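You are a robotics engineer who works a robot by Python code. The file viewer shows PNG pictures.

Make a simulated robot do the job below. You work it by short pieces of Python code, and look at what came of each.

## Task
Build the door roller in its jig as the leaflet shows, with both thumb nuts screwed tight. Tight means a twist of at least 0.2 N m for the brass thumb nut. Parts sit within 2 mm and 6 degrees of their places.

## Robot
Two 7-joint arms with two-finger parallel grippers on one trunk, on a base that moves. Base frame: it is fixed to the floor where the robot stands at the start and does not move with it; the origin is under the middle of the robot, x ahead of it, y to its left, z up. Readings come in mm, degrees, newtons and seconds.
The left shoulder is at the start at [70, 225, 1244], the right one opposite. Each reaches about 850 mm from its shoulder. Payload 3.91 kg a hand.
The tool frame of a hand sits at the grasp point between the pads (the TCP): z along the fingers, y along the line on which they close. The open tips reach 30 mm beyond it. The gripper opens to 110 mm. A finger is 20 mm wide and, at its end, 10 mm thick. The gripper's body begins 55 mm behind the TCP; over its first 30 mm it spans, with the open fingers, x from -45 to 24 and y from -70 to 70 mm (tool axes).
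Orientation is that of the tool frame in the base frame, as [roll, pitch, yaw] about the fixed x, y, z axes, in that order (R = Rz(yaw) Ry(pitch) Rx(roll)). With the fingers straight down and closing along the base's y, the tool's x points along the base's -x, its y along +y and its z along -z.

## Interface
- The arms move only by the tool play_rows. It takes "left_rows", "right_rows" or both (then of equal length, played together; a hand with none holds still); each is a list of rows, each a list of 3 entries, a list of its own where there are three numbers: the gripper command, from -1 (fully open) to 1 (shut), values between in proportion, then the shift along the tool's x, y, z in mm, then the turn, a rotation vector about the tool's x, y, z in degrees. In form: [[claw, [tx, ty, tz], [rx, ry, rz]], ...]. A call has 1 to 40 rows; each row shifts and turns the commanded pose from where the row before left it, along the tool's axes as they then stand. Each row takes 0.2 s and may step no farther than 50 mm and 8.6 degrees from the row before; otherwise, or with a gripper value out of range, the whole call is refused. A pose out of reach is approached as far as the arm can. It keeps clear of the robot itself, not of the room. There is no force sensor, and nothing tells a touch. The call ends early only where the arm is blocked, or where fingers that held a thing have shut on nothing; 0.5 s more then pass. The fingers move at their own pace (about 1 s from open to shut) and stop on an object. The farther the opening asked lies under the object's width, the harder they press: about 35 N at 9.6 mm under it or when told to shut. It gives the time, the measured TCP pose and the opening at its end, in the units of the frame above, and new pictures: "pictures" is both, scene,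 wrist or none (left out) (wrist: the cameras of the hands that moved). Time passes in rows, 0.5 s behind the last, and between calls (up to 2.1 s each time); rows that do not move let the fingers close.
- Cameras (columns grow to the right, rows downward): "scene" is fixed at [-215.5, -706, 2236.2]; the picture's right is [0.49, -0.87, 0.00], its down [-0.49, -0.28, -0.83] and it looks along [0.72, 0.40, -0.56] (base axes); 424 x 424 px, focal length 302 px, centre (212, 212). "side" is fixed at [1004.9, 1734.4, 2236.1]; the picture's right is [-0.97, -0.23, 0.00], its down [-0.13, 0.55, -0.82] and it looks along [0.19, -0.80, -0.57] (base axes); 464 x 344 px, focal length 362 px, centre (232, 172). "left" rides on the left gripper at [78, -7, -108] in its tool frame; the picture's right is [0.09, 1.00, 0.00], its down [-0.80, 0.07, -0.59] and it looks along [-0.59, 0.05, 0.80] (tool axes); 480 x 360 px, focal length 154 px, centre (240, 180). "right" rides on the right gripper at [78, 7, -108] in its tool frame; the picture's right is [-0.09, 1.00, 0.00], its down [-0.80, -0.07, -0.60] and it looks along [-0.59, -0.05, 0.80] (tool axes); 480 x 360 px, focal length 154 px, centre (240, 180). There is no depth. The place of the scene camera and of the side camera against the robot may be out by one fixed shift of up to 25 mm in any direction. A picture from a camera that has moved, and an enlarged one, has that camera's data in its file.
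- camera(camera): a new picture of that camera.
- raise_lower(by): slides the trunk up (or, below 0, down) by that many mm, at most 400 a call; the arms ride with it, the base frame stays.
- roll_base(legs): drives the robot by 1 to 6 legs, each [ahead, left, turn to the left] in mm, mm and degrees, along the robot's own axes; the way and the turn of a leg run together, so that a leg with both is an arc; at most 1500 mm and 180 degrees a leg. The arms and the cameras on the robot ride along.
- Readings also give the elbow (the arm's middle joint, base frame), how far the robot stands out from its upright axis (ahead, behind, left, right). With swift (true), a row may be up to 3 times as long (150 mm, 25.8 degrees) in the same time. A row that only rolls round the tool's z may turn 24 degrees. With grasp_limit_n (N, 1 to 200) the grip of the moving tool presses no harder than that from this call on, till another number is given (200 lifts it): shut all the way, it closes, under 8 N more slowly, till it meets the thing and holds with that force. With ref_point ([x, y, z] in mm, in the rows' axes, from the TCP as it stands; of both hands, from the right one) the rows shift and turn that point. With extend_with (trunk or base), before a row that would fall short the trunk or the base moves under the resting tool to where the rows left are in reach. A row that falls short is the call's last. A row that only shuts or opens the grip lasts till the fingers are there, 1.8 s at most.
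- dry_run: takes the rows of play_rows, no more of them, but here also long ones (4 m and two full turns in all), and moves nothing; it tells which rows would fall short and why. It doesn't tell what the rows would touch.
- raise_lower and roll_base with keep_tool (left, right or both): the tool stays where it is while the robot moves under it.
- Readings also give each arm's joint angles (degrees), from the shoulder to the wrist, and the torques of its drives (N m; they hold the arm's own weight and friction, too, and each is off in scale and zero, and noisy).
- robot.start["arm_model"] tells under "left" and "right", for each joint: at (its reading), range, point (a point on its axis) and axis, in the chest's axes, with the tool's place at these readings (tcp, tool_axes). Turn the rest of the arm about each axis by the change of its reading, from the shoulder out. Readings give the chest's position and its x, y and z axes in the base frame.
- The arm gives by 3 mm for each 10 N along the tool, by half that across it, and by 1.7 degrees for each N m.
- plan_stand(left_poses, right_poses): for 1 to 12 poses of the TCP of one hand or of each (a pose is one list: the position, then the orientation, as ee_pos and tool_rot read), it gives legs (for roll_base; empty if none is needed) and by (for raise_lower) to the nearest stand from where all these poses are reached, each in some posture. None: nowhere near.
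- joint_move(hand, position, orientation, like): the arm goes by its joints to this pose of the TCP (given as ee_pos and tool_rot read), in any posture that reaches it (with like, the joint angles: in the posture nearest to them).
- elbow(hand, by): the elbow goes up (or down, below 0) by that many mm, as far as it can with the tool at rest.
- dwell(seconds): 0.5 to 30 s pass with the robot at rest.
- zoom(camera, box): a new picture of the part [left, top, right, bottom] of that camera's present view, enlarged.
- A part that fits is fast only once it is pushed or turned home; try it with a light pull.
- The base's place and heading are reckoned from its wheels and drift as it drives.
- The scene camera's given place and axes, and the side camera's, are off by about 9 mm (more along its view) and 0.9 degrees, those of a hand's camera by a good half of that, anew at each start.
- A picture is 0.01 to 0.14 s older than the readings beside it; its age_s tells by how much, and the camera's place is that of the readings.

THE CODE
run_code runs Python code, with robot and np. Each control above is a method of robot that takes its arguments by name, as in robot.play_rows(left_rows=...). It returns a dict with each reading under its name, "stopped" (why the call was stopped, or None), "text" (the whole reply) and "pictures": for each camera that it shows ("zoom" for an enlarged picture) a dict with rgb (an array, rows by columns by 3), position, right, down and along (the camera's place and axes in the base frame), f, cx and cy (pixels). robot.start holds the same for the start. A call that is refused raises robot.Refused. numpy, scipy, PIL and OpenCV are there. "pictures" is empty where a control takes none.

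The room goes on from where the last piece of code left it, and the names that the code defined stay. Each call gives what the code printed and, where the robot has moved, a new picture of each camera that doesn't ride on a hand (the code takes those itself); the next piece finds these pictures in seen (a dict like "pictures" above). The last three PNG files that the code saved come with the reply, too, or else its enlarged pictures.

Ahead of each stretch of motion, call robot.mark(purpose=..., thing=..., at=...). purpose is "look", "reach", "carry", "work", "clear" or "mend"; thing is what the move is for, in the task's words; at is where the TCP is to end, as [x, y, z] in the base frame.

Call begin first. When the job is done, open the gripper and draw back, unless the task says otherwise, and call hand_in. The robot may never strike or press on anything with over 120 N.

Request:
begin()

```text
The code runs in /workdir/runs/start0.
clock: 0.0
left_ee_pos: [368.8, -66.2, 1088.4]
left_tool_rot: [-180.0, 0.0, -180.0]
left_width: 110.0
left_joint angles: [114.6, 3.8, -93.0, 101.0, -83.7, 23.6, -172.0]
left_joint torques: [12.19, 2.63, 5.45, -4.28, 0.02, 0.08, 0.04]
left_elbow: [344.3, 224.9, 1366.2]
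right_ee_pos: [349.5, -390.2, 1090.8]
right_tool_rot: [179.9, -0.1, -180.0]
right_width: 109.8
right_joint angles: [6.3, 114.8, 2.7, 124.3, -83.1, 25.3, 125.0]
right_joint torques: [6.3, 10.63, 5.76, -3.62, -0.07, -0.15, 0.18]
right_elbow: [77.9, -496.1, 1369.5]
trunk travel left (down, up): [-739.0, 201.0]
robot x, y, heading: [-2.0, -3.0, -0.2]
stands out: [415.0, 265.0, 286.0, 579.0]
chest position: [3.0, -3.2, 1243.2]
chest axes: [[1.0, 0.0, -0.0032], [0.0, 1.0, 0.0021], [0.0032, -0.0021, 1.0]]
at 0 s; pictures: scene, side
```

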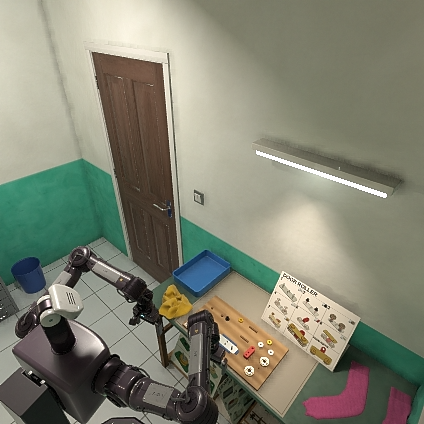

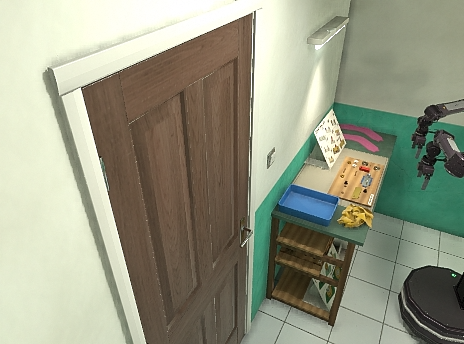

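```python
from PIL import Image
def sv(p,name,scale=1):
    im=Image.fromarray(np.asarray(p['rgb']).astype(np.uint8))
    if scale!=1: im=im.resize((int(im.width*scale),int(im.height*scale)),Image.LANCZOS)
    im.save(name)
r=robot.zoom(camera='scene',box=[260,268,365,373]); print(r['text']); 
z=r['pictures']['zoom']; print({k:v for k,v in z.items() if k!='rgb'}, z['rgb'].shape)
sv(z,'a.png',2)
r=robot.zoom(camera='scene',box=[190,290,295,395]); z2=r['pictures']['zoom']; sv(z2,'b.png',2)
r=robot.zoom(camera='side',box=[320,145,395,215]); z3=r['pictures']['zoom']; sv(z3,'c.png',2)
print(robot.start['arm_model'])
```

```text
4.04 times; it has an f, cx and cy of its own
{'position': array([-215.5, -706. , 2236.2]), 'right': array([ 0.4893, -0.8721,  0.    ]), 'down': array([-0.4908, -0.2754, -0.8266]), 'along': array([ 0.7209,  0.4044, -0.5628]), 'f': 1217.3, 'cx': -193.8, 'cy': -226.1, 'age_s': 0.031} (424, 424, 3)
{'left': {'at': [114.59, 3.79, -93.02, 101.05, -83.7, 23.61, -171.97], 'range': [[-66.0, 170.0], [-23.0, 147.0], [-147.0, 147.0], [2.0, 144.0], [-84.0, 84.0], [-115.0, 115.0], [-172.0, 172.0]], 'point': [[66.0, 157.6, 0.1], [66.0, 227.6, -0.1], [147.5, 233.6, 37.6], [339.4, 227.7, 125.0], [331.0, -57.1, 105.2], [361.2, -61.5, 36.7], [361.5, -61.7, -18.3]], 'axis': [[0.0, -1.0, 0.0021], [-0.419, 0.0019, 0.908], [-0.906, -0.067, -0.418], [0.4153, 0.0506, -0.9083], [-0.9049, 0.1252, -0.4068], [0.1381, 0.9904, -0.0025], [-0.0064, 0.0034, 1.0]], 'slides': [False, False, False, False, False, False, False], 'tcp': [362.4, -62.2, -153.3], 'tool_axes': [[-1.0, -0.0016, -0.0064], [-0.0016, 1.0, -0.0034], [0.0064, -0.0034, -1.0]]}, 'right': {'at': [6.34, 114.76, 2.71, 124.25, -83.07, 25.35, 125.04], 'range': [[-66.0, 170.0], [-23.0, 147.0], [-147.0, 147.0], [2.0, 144.0],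 [-84.0, 84.0], [-115.0, 115.0], [-172.0, 172.0]], 'point': [[66.0, -152.4, 0.7], [66.0, -222.4, 0.9], [61.7, -304.1, 38.5], [71.5, -494.2, 129.4], [322.1, -358.7, 107.8], [340.9, -385.2, 40.2], [341.2, -385.4, -14.8]], 'axis': [[0.0, -1.0, 0.0021], [-0.9935, -0.0002, -0.1136], [-0.0476, -0.9072, 0.418], [-0.15, 0.4202, 0.895], [0.5165, -0.7385, 0.4333], [0.8188, 0.5741, 0.0025], [0.0054, -0.0033, -1.0]], 'slides': [False, False, False, False, False, False, False], 'tcp': [341.9, -385.8, -149.8], 'tool_axes': [[-1.0, 0.0, -0.0054], [0.0, 1.0, -0.0033], [0.0054, -0.0033, -1.0]]}}
at 0 s; pictures: a.png, b.png, c.png
```

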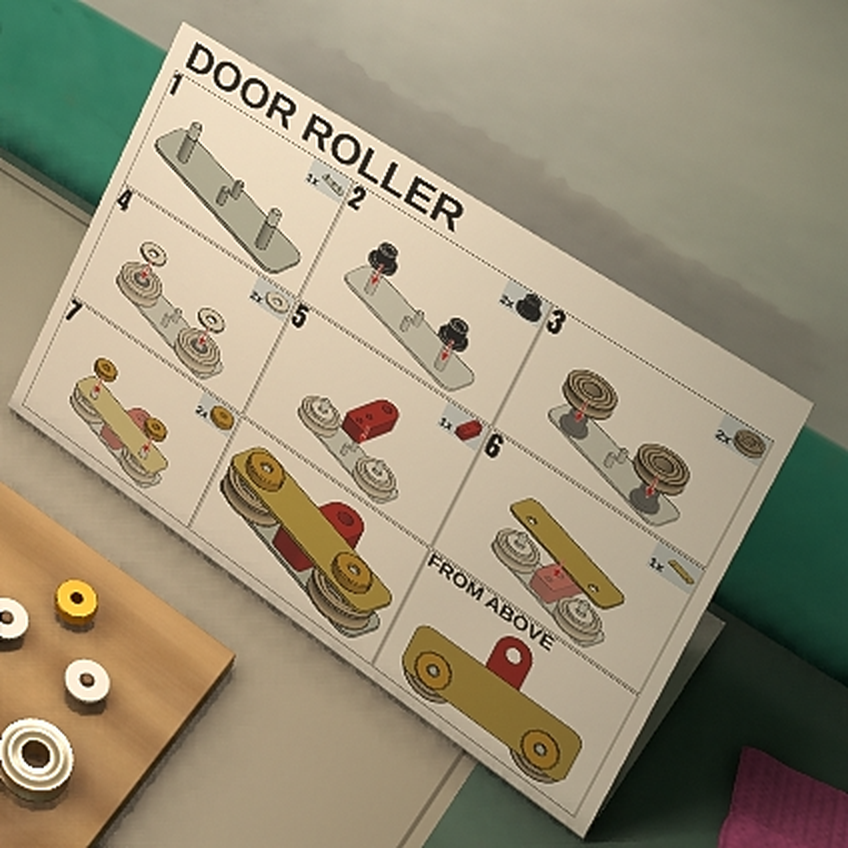

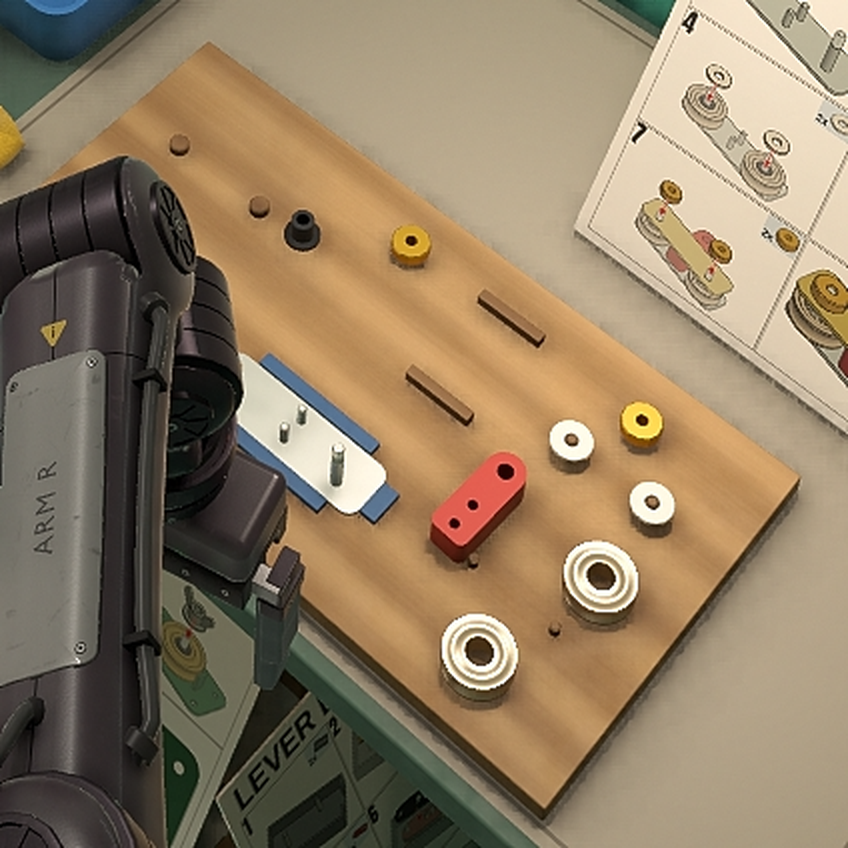

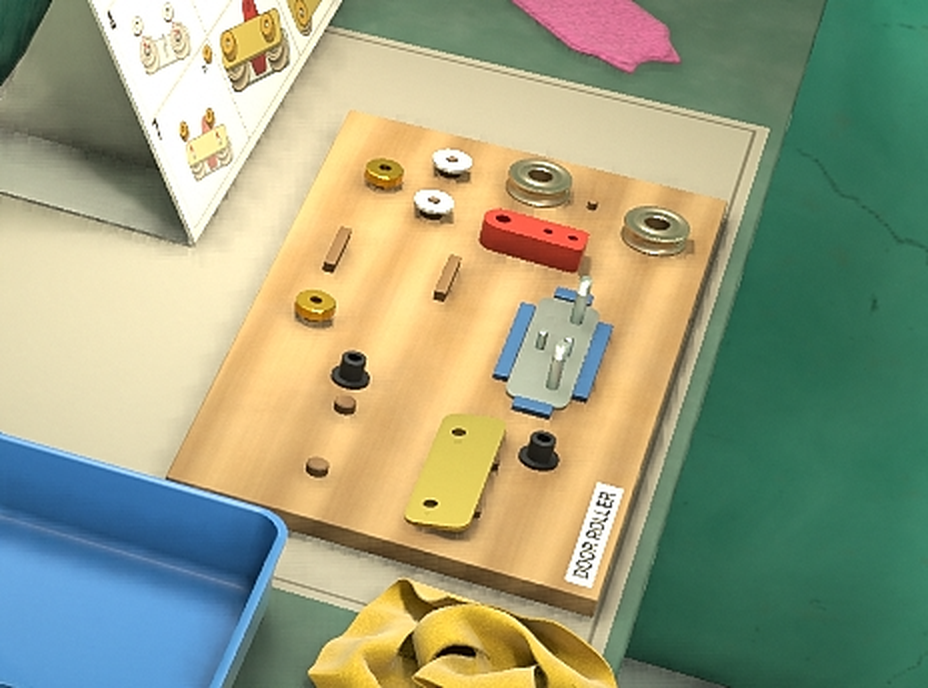

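```python
def Z(cam,box,name=None,scale=2):
    r=robot.zoom(camera=cam,box=[int(b) for b in box]); z=r['pictures']['zoom']
    if name: sv(z,name,scale)
    return z
za=Z('scene',[265,272,325,332],'a.png',2.5)
zb=Z('scene',[300,295,360,355],'b.png',2.5)
zc=Z('scene',[280,315,340,375],'c.png',2.5)
```

```text
at 0 s; pictures: a.png, b.png, c.png
```

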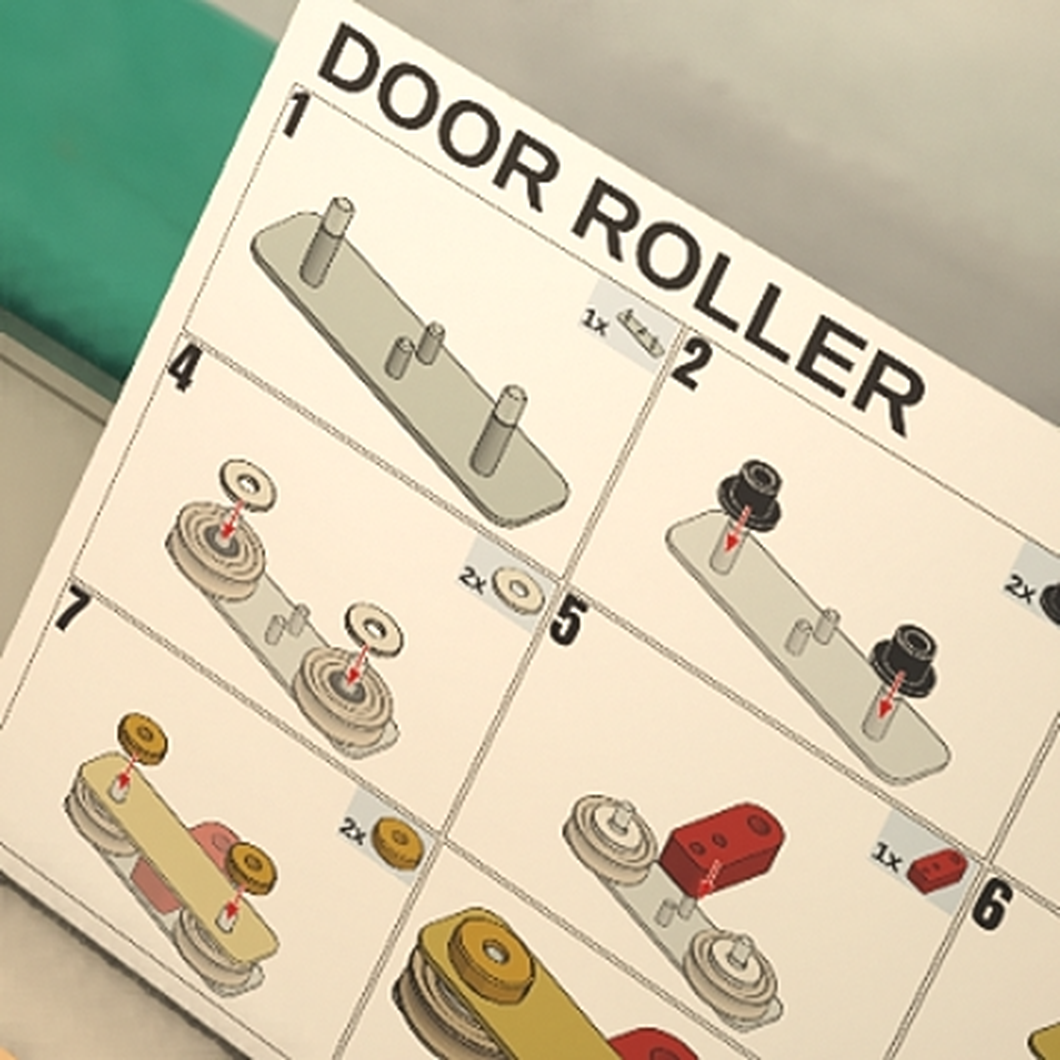

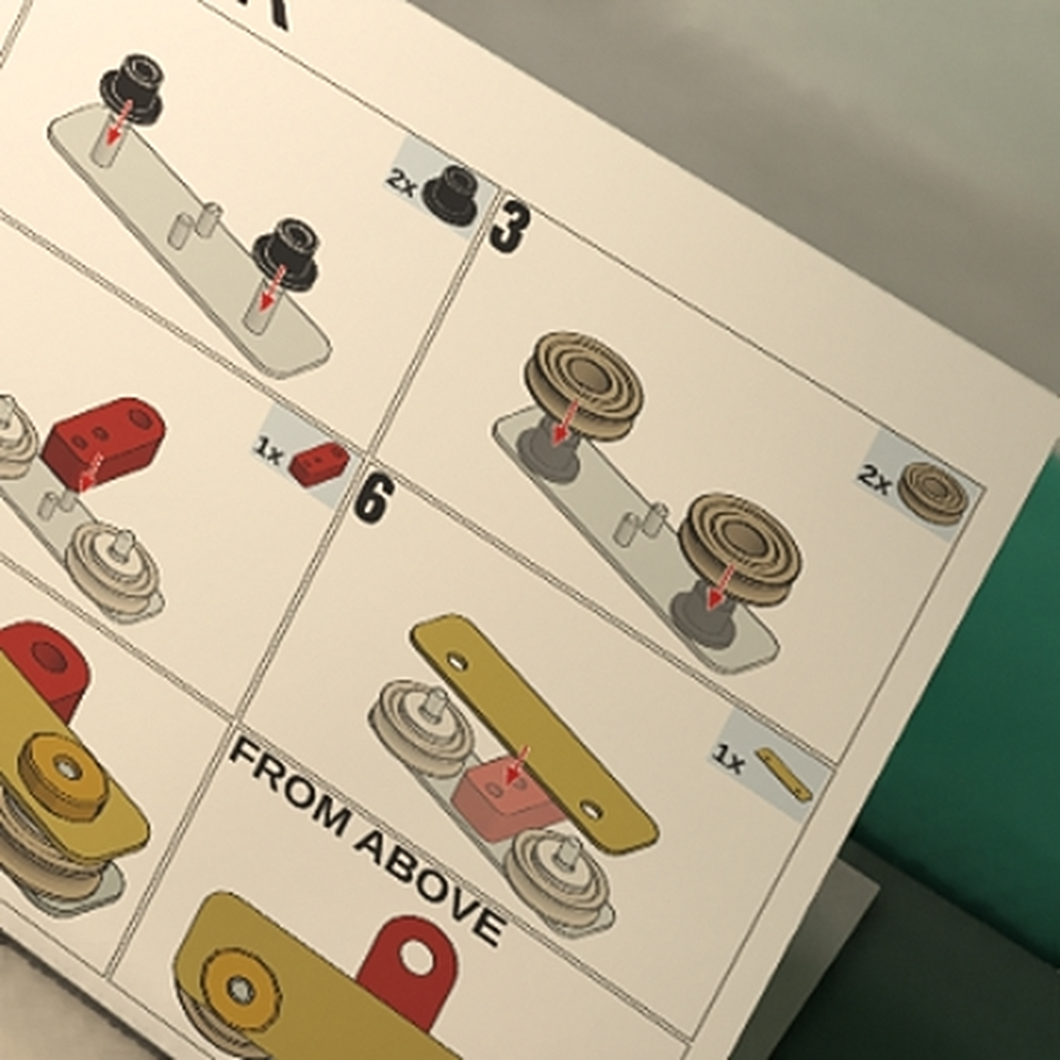

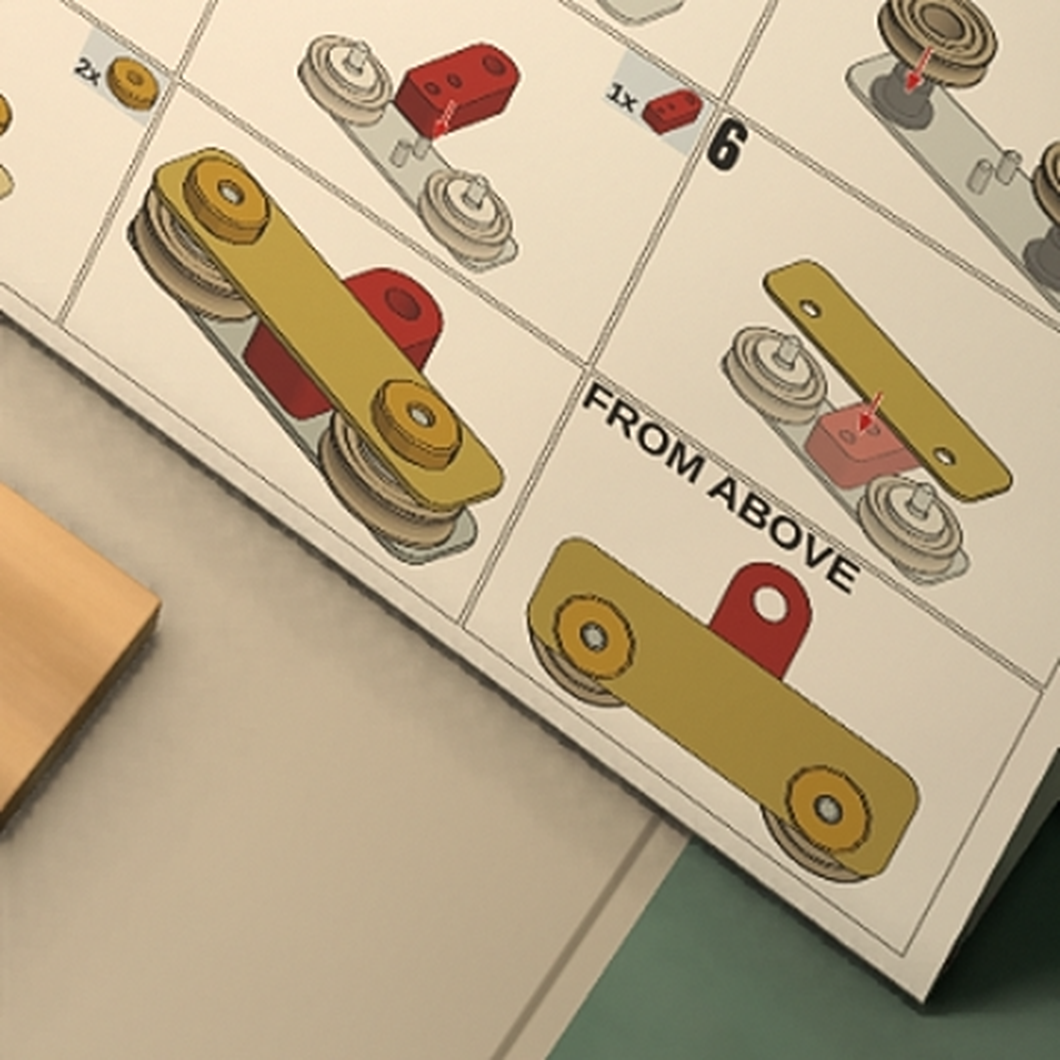

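```python
S1=Z('scene',[205,293,265,353],'a.png',2.5)
S2=Z('scene',[232,330,292,390],'b.png',2.5)
D1=Z('side',[330,150,390,195],'c.png',2.5)
for z in (S1,S2,D1): print(z['rgb'].shape,z['f'],z['cx'],z['cy'])
```

```text
(424, 424, 3) 2130.4 49.5 -572.4
(424, 424, 3) 2130.4 -141.3 -833.9
(344, 464, 3) 2765.1 -746.5 168.2
at 0 s; pictures: a.png, b.png, c.png
```

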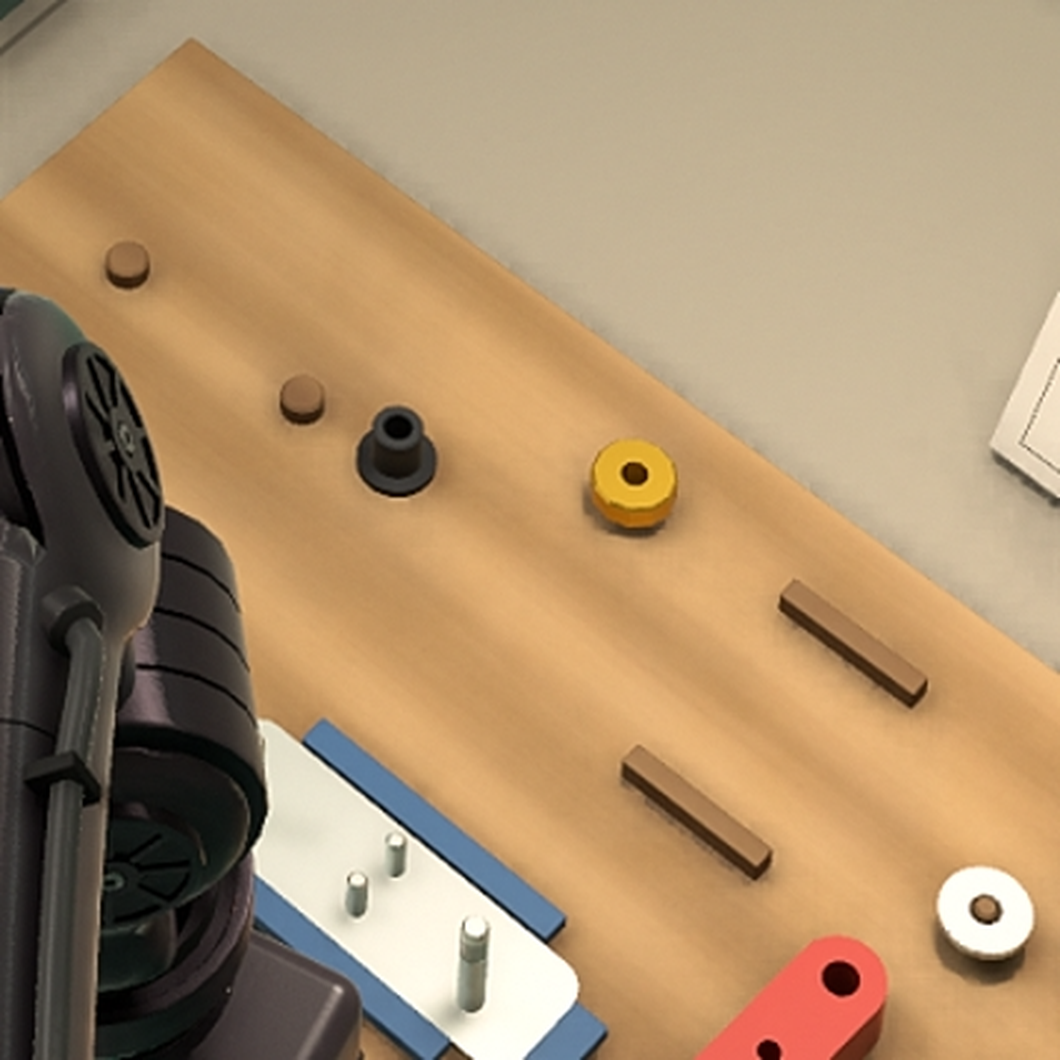

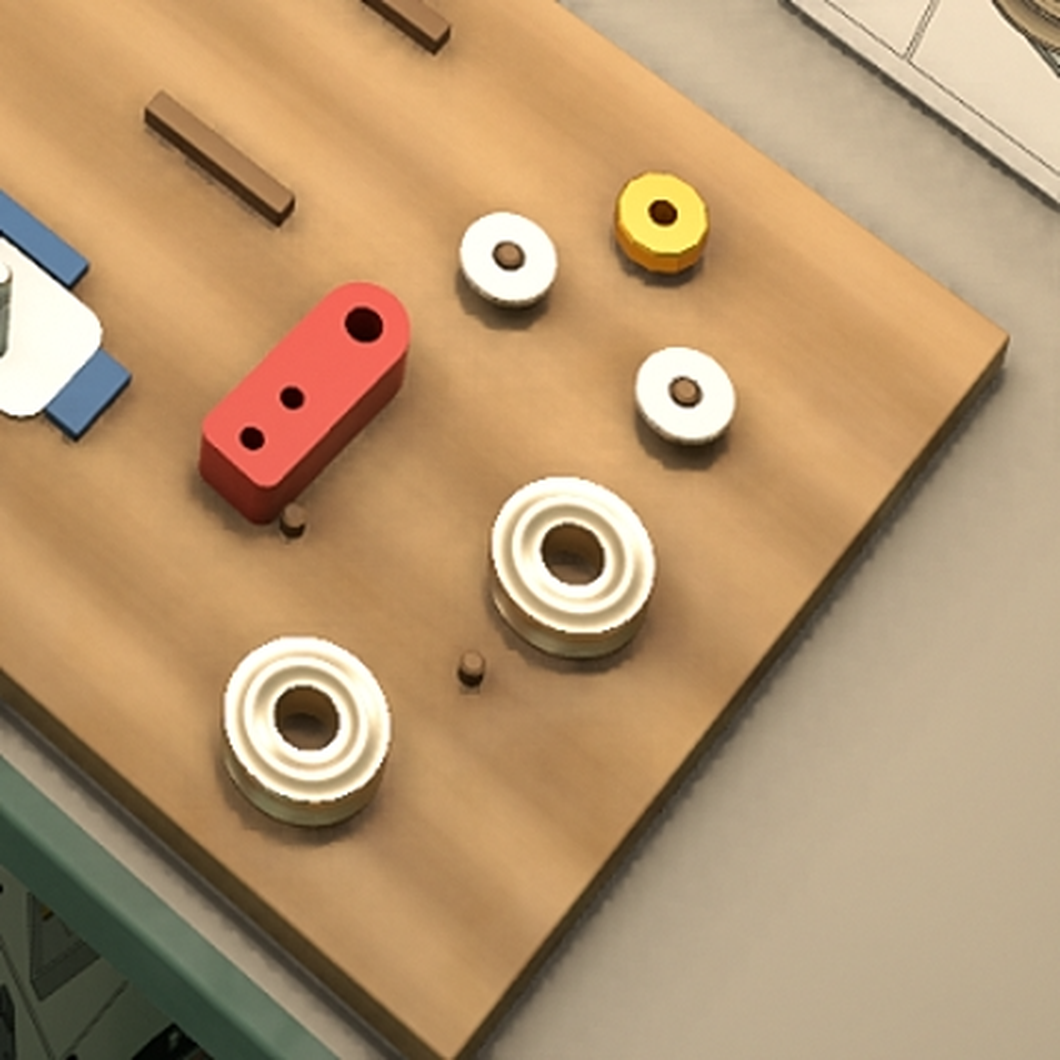

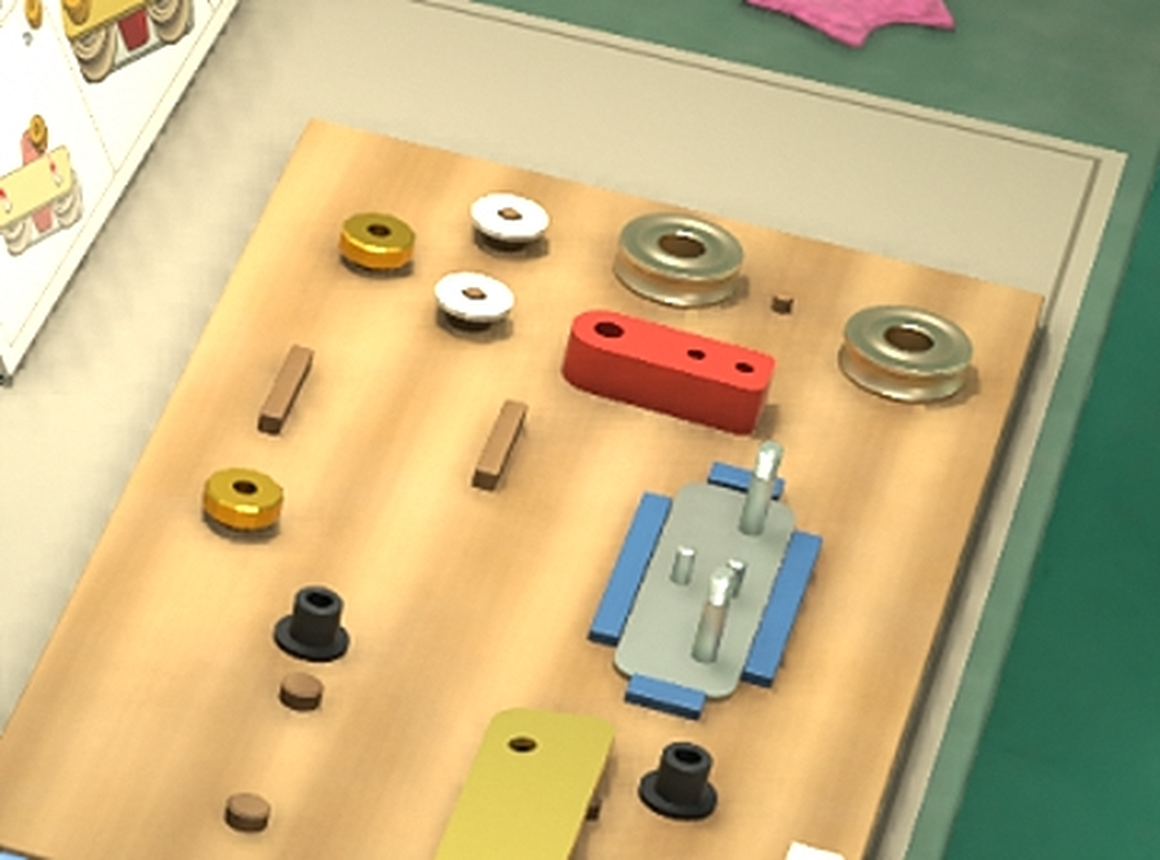

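```python
L0=robot.camera(camera='left')['pictures']['left']; sv(L0,'a.png',2)
R0=robot.camera(camera='right')['pictures']['right']; sv(R0,'b.png',2)
D2=Z('side',[328,170,388,215],'c.png',2.5)
for z in (L0,R0): print({k:v for k,v in z.items() if k!='rgb'})
```

```text
{'position': array([ 292.3,  -73.9, 1196.4]), 'right': array([-8.880e-02,  9.961e-01,  8.000e-04]), 'down': array([0.8008, 0.071 , 0.5948]), 'along': array([ 0.5924,  0.0534, -0.8039]), 'f': 154.3, 'cx': 240.0, 'cy': 180.0, 'age_s': 0.02}
{'position': array([ 271.4, -382.8, 1197.6]), 'right': array([ 8.800e-02,  9.961e-01, -5.000e-04]), 'down': array([ 0.8016, -0.0705,  0.5936]), 'along': array([ 0.5912, -0.0527, -0.8048]), 'f': 154.3, 'cx': 240.0, 'cy': 180.0, 'age_s': 0.05}
at 0 s; pictures: a.png, b.png, c.png
```

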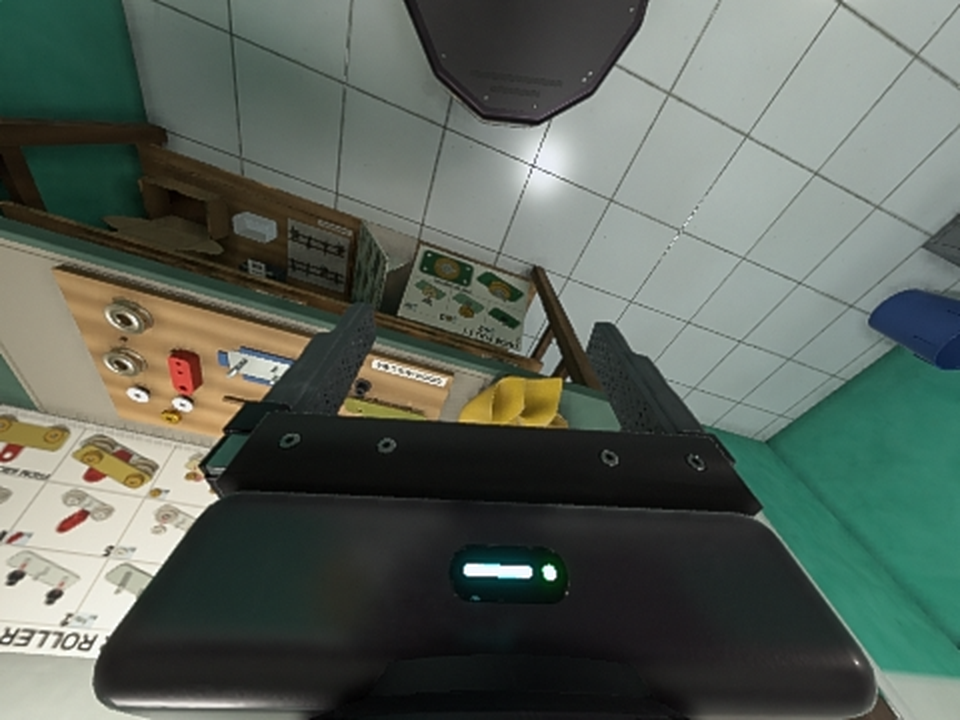

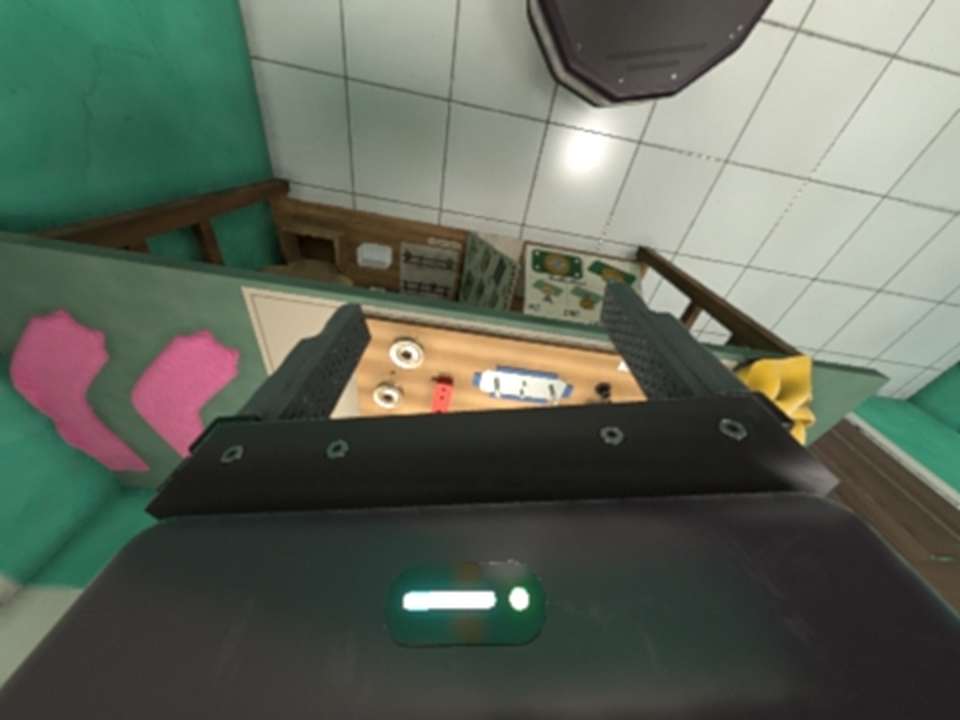

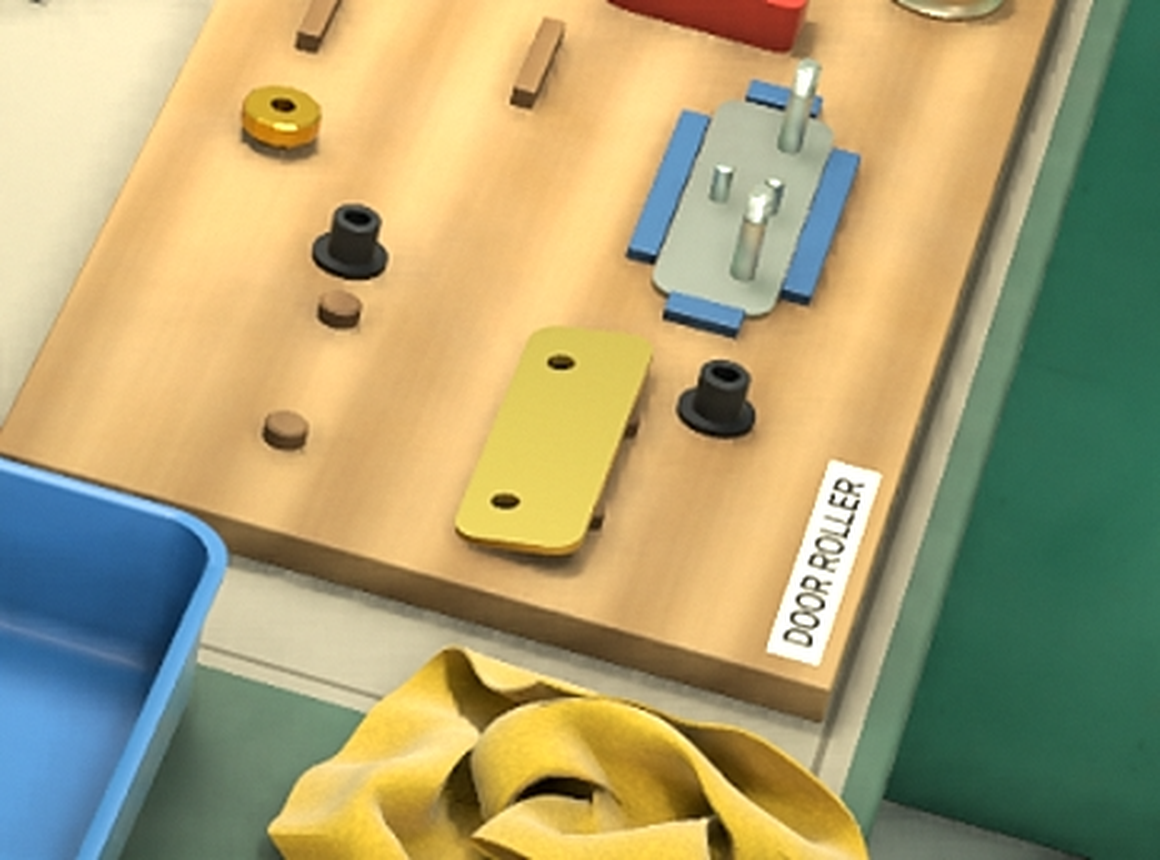

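```python
def ray(p,u,v,s=1):
    u=u/s; v=v/s
    d=np.array(p['along'])+np.array(p['right'])*(u-p['cx'])/p['f']+np.array(p['down'])*(v-p['cy'])/p['f']
    return np.array(p['position'],float), d/np.linalg.norm(d)
def tri(rays):
    A=np.zeros((3,3));b=np.zeros(3)
    for o,d in rays:
        M=np.eye(3)-np.outer(d,d);A+=M;b+=M@o
    x=np.linalg.solve(A,b)
    return x,[float(np.linalg.norm(np.cross(x-o,d))) for o,d in rays]
def proj(p,X,s=1):
    d=np.asarray(X,float)-np.array(p['position'])
    z=d@np.array(p['along'])
    return np.stack([(p['cx']+p['f']*(d@np.array(p['right']))/z)*s,(p['cy']+p['f']*(d@np.array(p['down']))/z)*s],-1)
def onz(p,u,v,z,s=1):
    o,d=ray(p,u,v,s); return o+d*(z-o[2])/d[2]
np.set_printoptions(precision=2,suppress=True)
C={'nutA':[(S1,634,473),(D1,245,488)],'nutB':[(S2,663,212),(D1,379,231)],
'wa1':[(S2,508,254),(D1,475,292)],'wa2':[(S2,685,389),(D1,510,212)],
'wh1':[(S2,573,553),(D1,681,245)],'wh2':[(S2,307,718),(D1,909,340)],
'redbig':[(S2,364,324),(D1,608,330)],'redmid':[(S2,292,397),(D1,696,354)],'redend':[(S2,252,438),(D1,744,367)],
'bushA':[(S1,398,427),(D1,319,599)],'studR':[(S1,476,927),(D1,770,449)],'pinF':[(S1,396,840),(D1,686,551)],'pinN':[(S1,357,879),(D1,736,563)],
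'cFR':[(S2,1008,337),(D1,313,118)],'cNR':[(S2,453,1058),(D1,1043,296)],'pegA':[(S1,127,260),(D1,248,806)],'pegB':[(S1,302,394),(D1,301,686)]}
for k,v in C.items():
    print(k,*tri([ray(p,a,b,2.5) for p,a,b in v]))
LZ1=Z('left',[35,135,155,225],'a.png',2.5)
LZ2=Z('left',[150,165,230,225],'b.png',2.5)
RZ1=Z('right',[175,140,315,245],'c.png',2.5)
```

```text
nutA [ 740.49 -349.39  856.31] [3.3463953659414276, 3.346395365941568]
nutB [ 690.93 -528.16  858.08] [2.7411469338073178, 2.7411469338074843]
wa1 [ 658.07 -494.83  857.54] [2.8944362198198874, 2.894436219819998]
wa2 [ 643.62 -552.    858.48] [2.7481817312276493, 2.748181731227647]
wh1 [ 584.25 -542.1   859.43] [2.4187233284737713, 2.4187233284735536]
wh2 [ 508.9  -497.7   858.62] [1.8984365061576833, 1.8984365061578696]
redbig [ 614.62 -469.09  864.51] [2.7716604043662825, 2.7716604043665263]
redmid [ 585.16 -460.31  864.63] [2.6120765482853825, 2.612076548285493]
redend [ 569.13 -455.6   864.63] [2.6293134740878847, 2.629313474087769]
bushA [ 717.64 -281.19  860.41] [3.5811313615544456, 3.5811313615545775]
studR [ 569.28 -378.83  880.99] [2.5976774887307745, 2.5976774887308336]
pinF [ 594.84 -342.13  859.02] [2.737000656559183, 2.7370006565591725]
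pinN [ 578.7  -338.13  859.36] [2.833425580584331, 2.833425580584462]
cFR [ 710.08 -623.69  846.02] [2.904382389092988, 2.9043823890927802]
cNR [ 454.5  -561.    845.74] [1.1255244811107392, 1.1255244811107248]
pegA [ 740.12 -174.59  847.69] [3.97260969200659, 3.972609692006624]
pegB [ 722.13 -246.23  848.21] [3.6401683229491755, 3.640168322949209]
at 0 s; pictures: a.png, b.png, c.png
```

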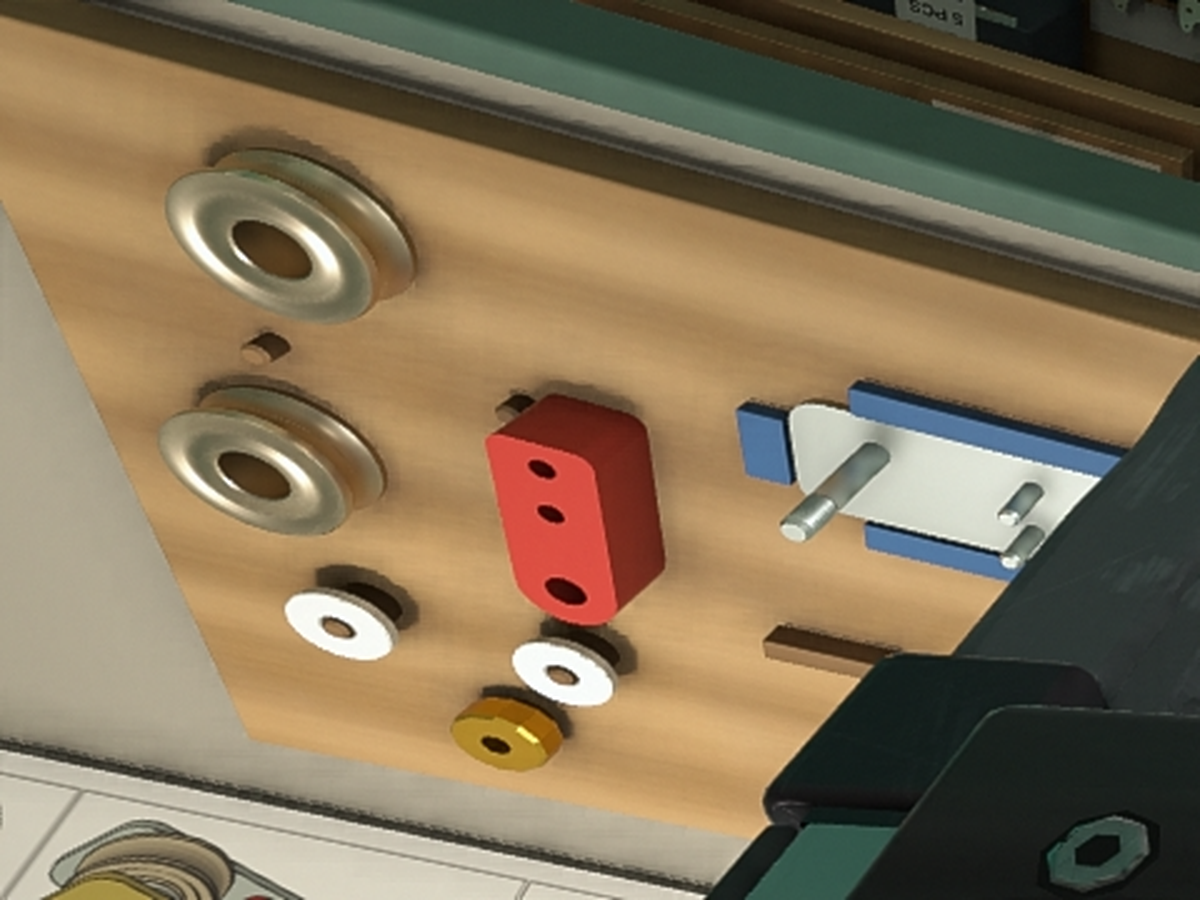

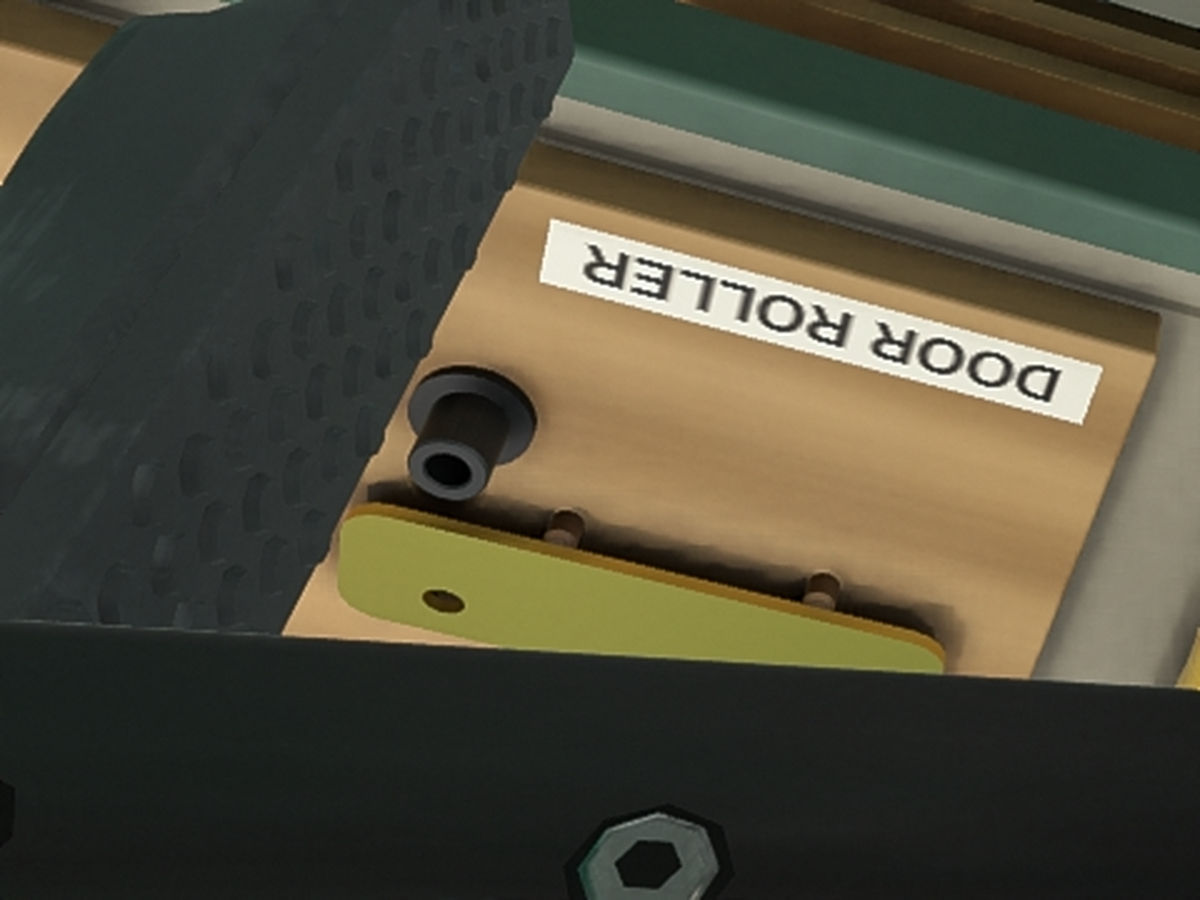

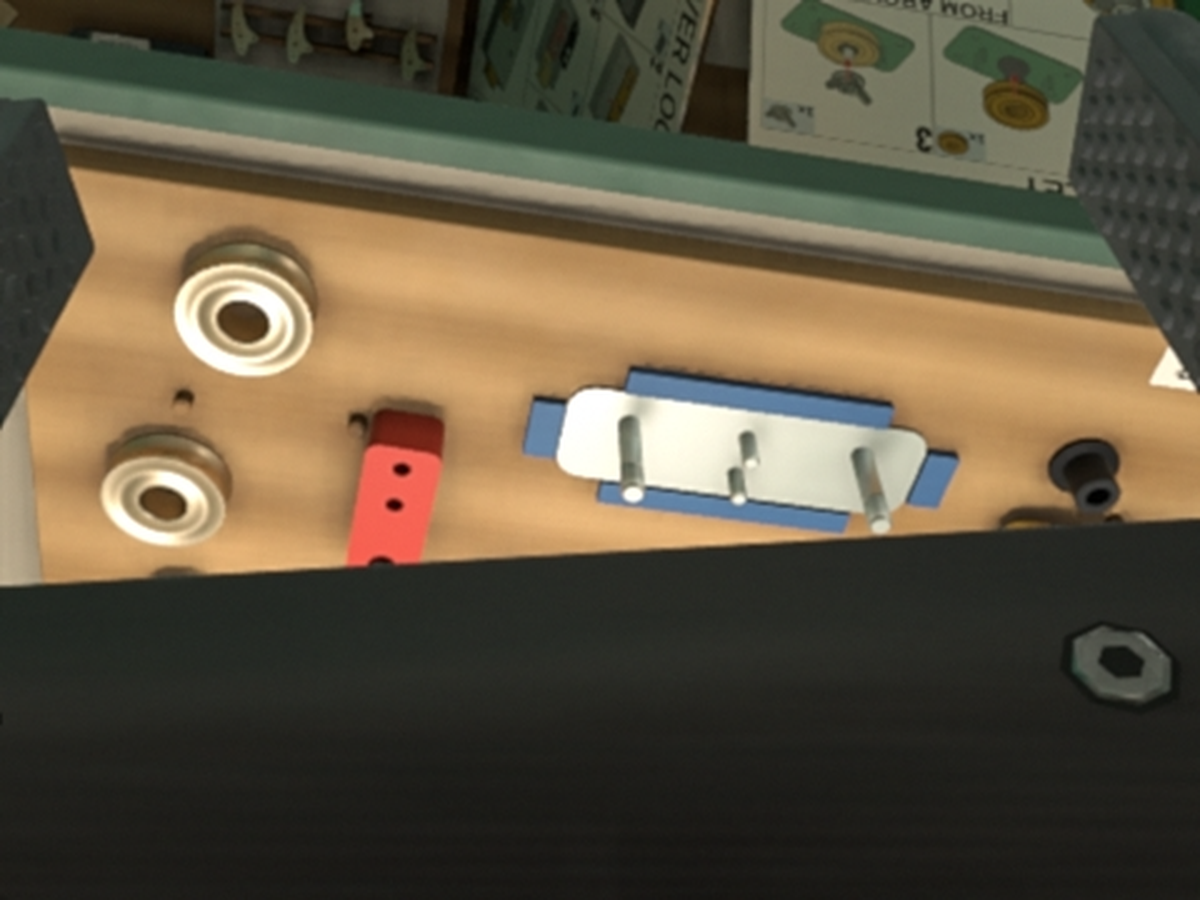

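```python
RF1=Z('right',[130,140,210,200],'a.png',2.5)
RF2=Z('right',[280,130,360,190],'b.png',2.5)
RF3=Z('right',[70,100,430,280],'c.png',3)
print(RF3['rgb'].shape,RF3['f'],RF3['cx'],RF3['cy'])
print(robot.start.keys())
print({k:robot.start[k] for k in robot.start if k not in('pictures','arm_model','text')})
print(repr(RF1['position'].tolist()),RF1['right'].tolist(),RF1['f'],RF1['cx'],RF1['cy'])
```

```text
(360, 480, 3) 205.7 226.7 166.7
dict_keys(['stopped', 'text', 'clock', 'left_ee_pos', 'left_tool_rot', 'left_width', 'left_joint angles', 'left_joint torques', 'left_elbow', 'right_ee_pos', 'right_tool_rot', 'right_width', 'right_joint angles', 'right_joint torques', 'right_elbow', 'trunk travel left (down, up)', 'robot x, y, heading', 'stands out', 'chest position', 'chest axes', 'pictures', 'arm_model'])
{'stopped': None, 'clock': 0.0, 'left_ee_pos': [368.8, -66.2, 1088.4], 'left_tool_rot': [-180.0, 0.0, -180.0], 'left_width': 110.0, 'left_joint angles': [114.6, 3.8, -93.0, 101.0, -83.7, 23.6, -172.0], 'left_joint torques': [12.19, 2.63, 5.45, -4.28, 0.02, 0.08, 0.04], 'left_elbow': [344.3, 224.9, 1366.2], 'right_ee_pos': [349.5, -390.2, 1090.8], 'right_tool_rot': [179.9, -0.1, -180.0], 'right_width': 109.8, 'right_joint angles': [6.3, 114.8, 2.7, 124.3, -83.1, 25.3, 125.0], 'right_joint torques': [6.3, 10.63, 5.76, -3.62, -0.07, -0.15, 0.18], 'right_elbow': [77.9, -496.1, 1369.5], 'trunk travel left (down, up)': [-739.0, 201.0], 'robot x, y, heading': [-2.0, -3.0, -0.2], 'stands out': [415.0, 265.0, 286.0, 579.0], 'chest position': [3.0, -3.2, 1243.2], 'chest axes': [[1.0, 0.0, -0.0032], [0.0, 1.0, 0.0021], [0.0032, -0.0021, 1.0]]}
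[271.4, -382.8, 1197.6] [0.088, 0.9961, -0.0005] 925.7 660.0 240.0
at 0 s; pictures: a.png, b.png, c.png
```

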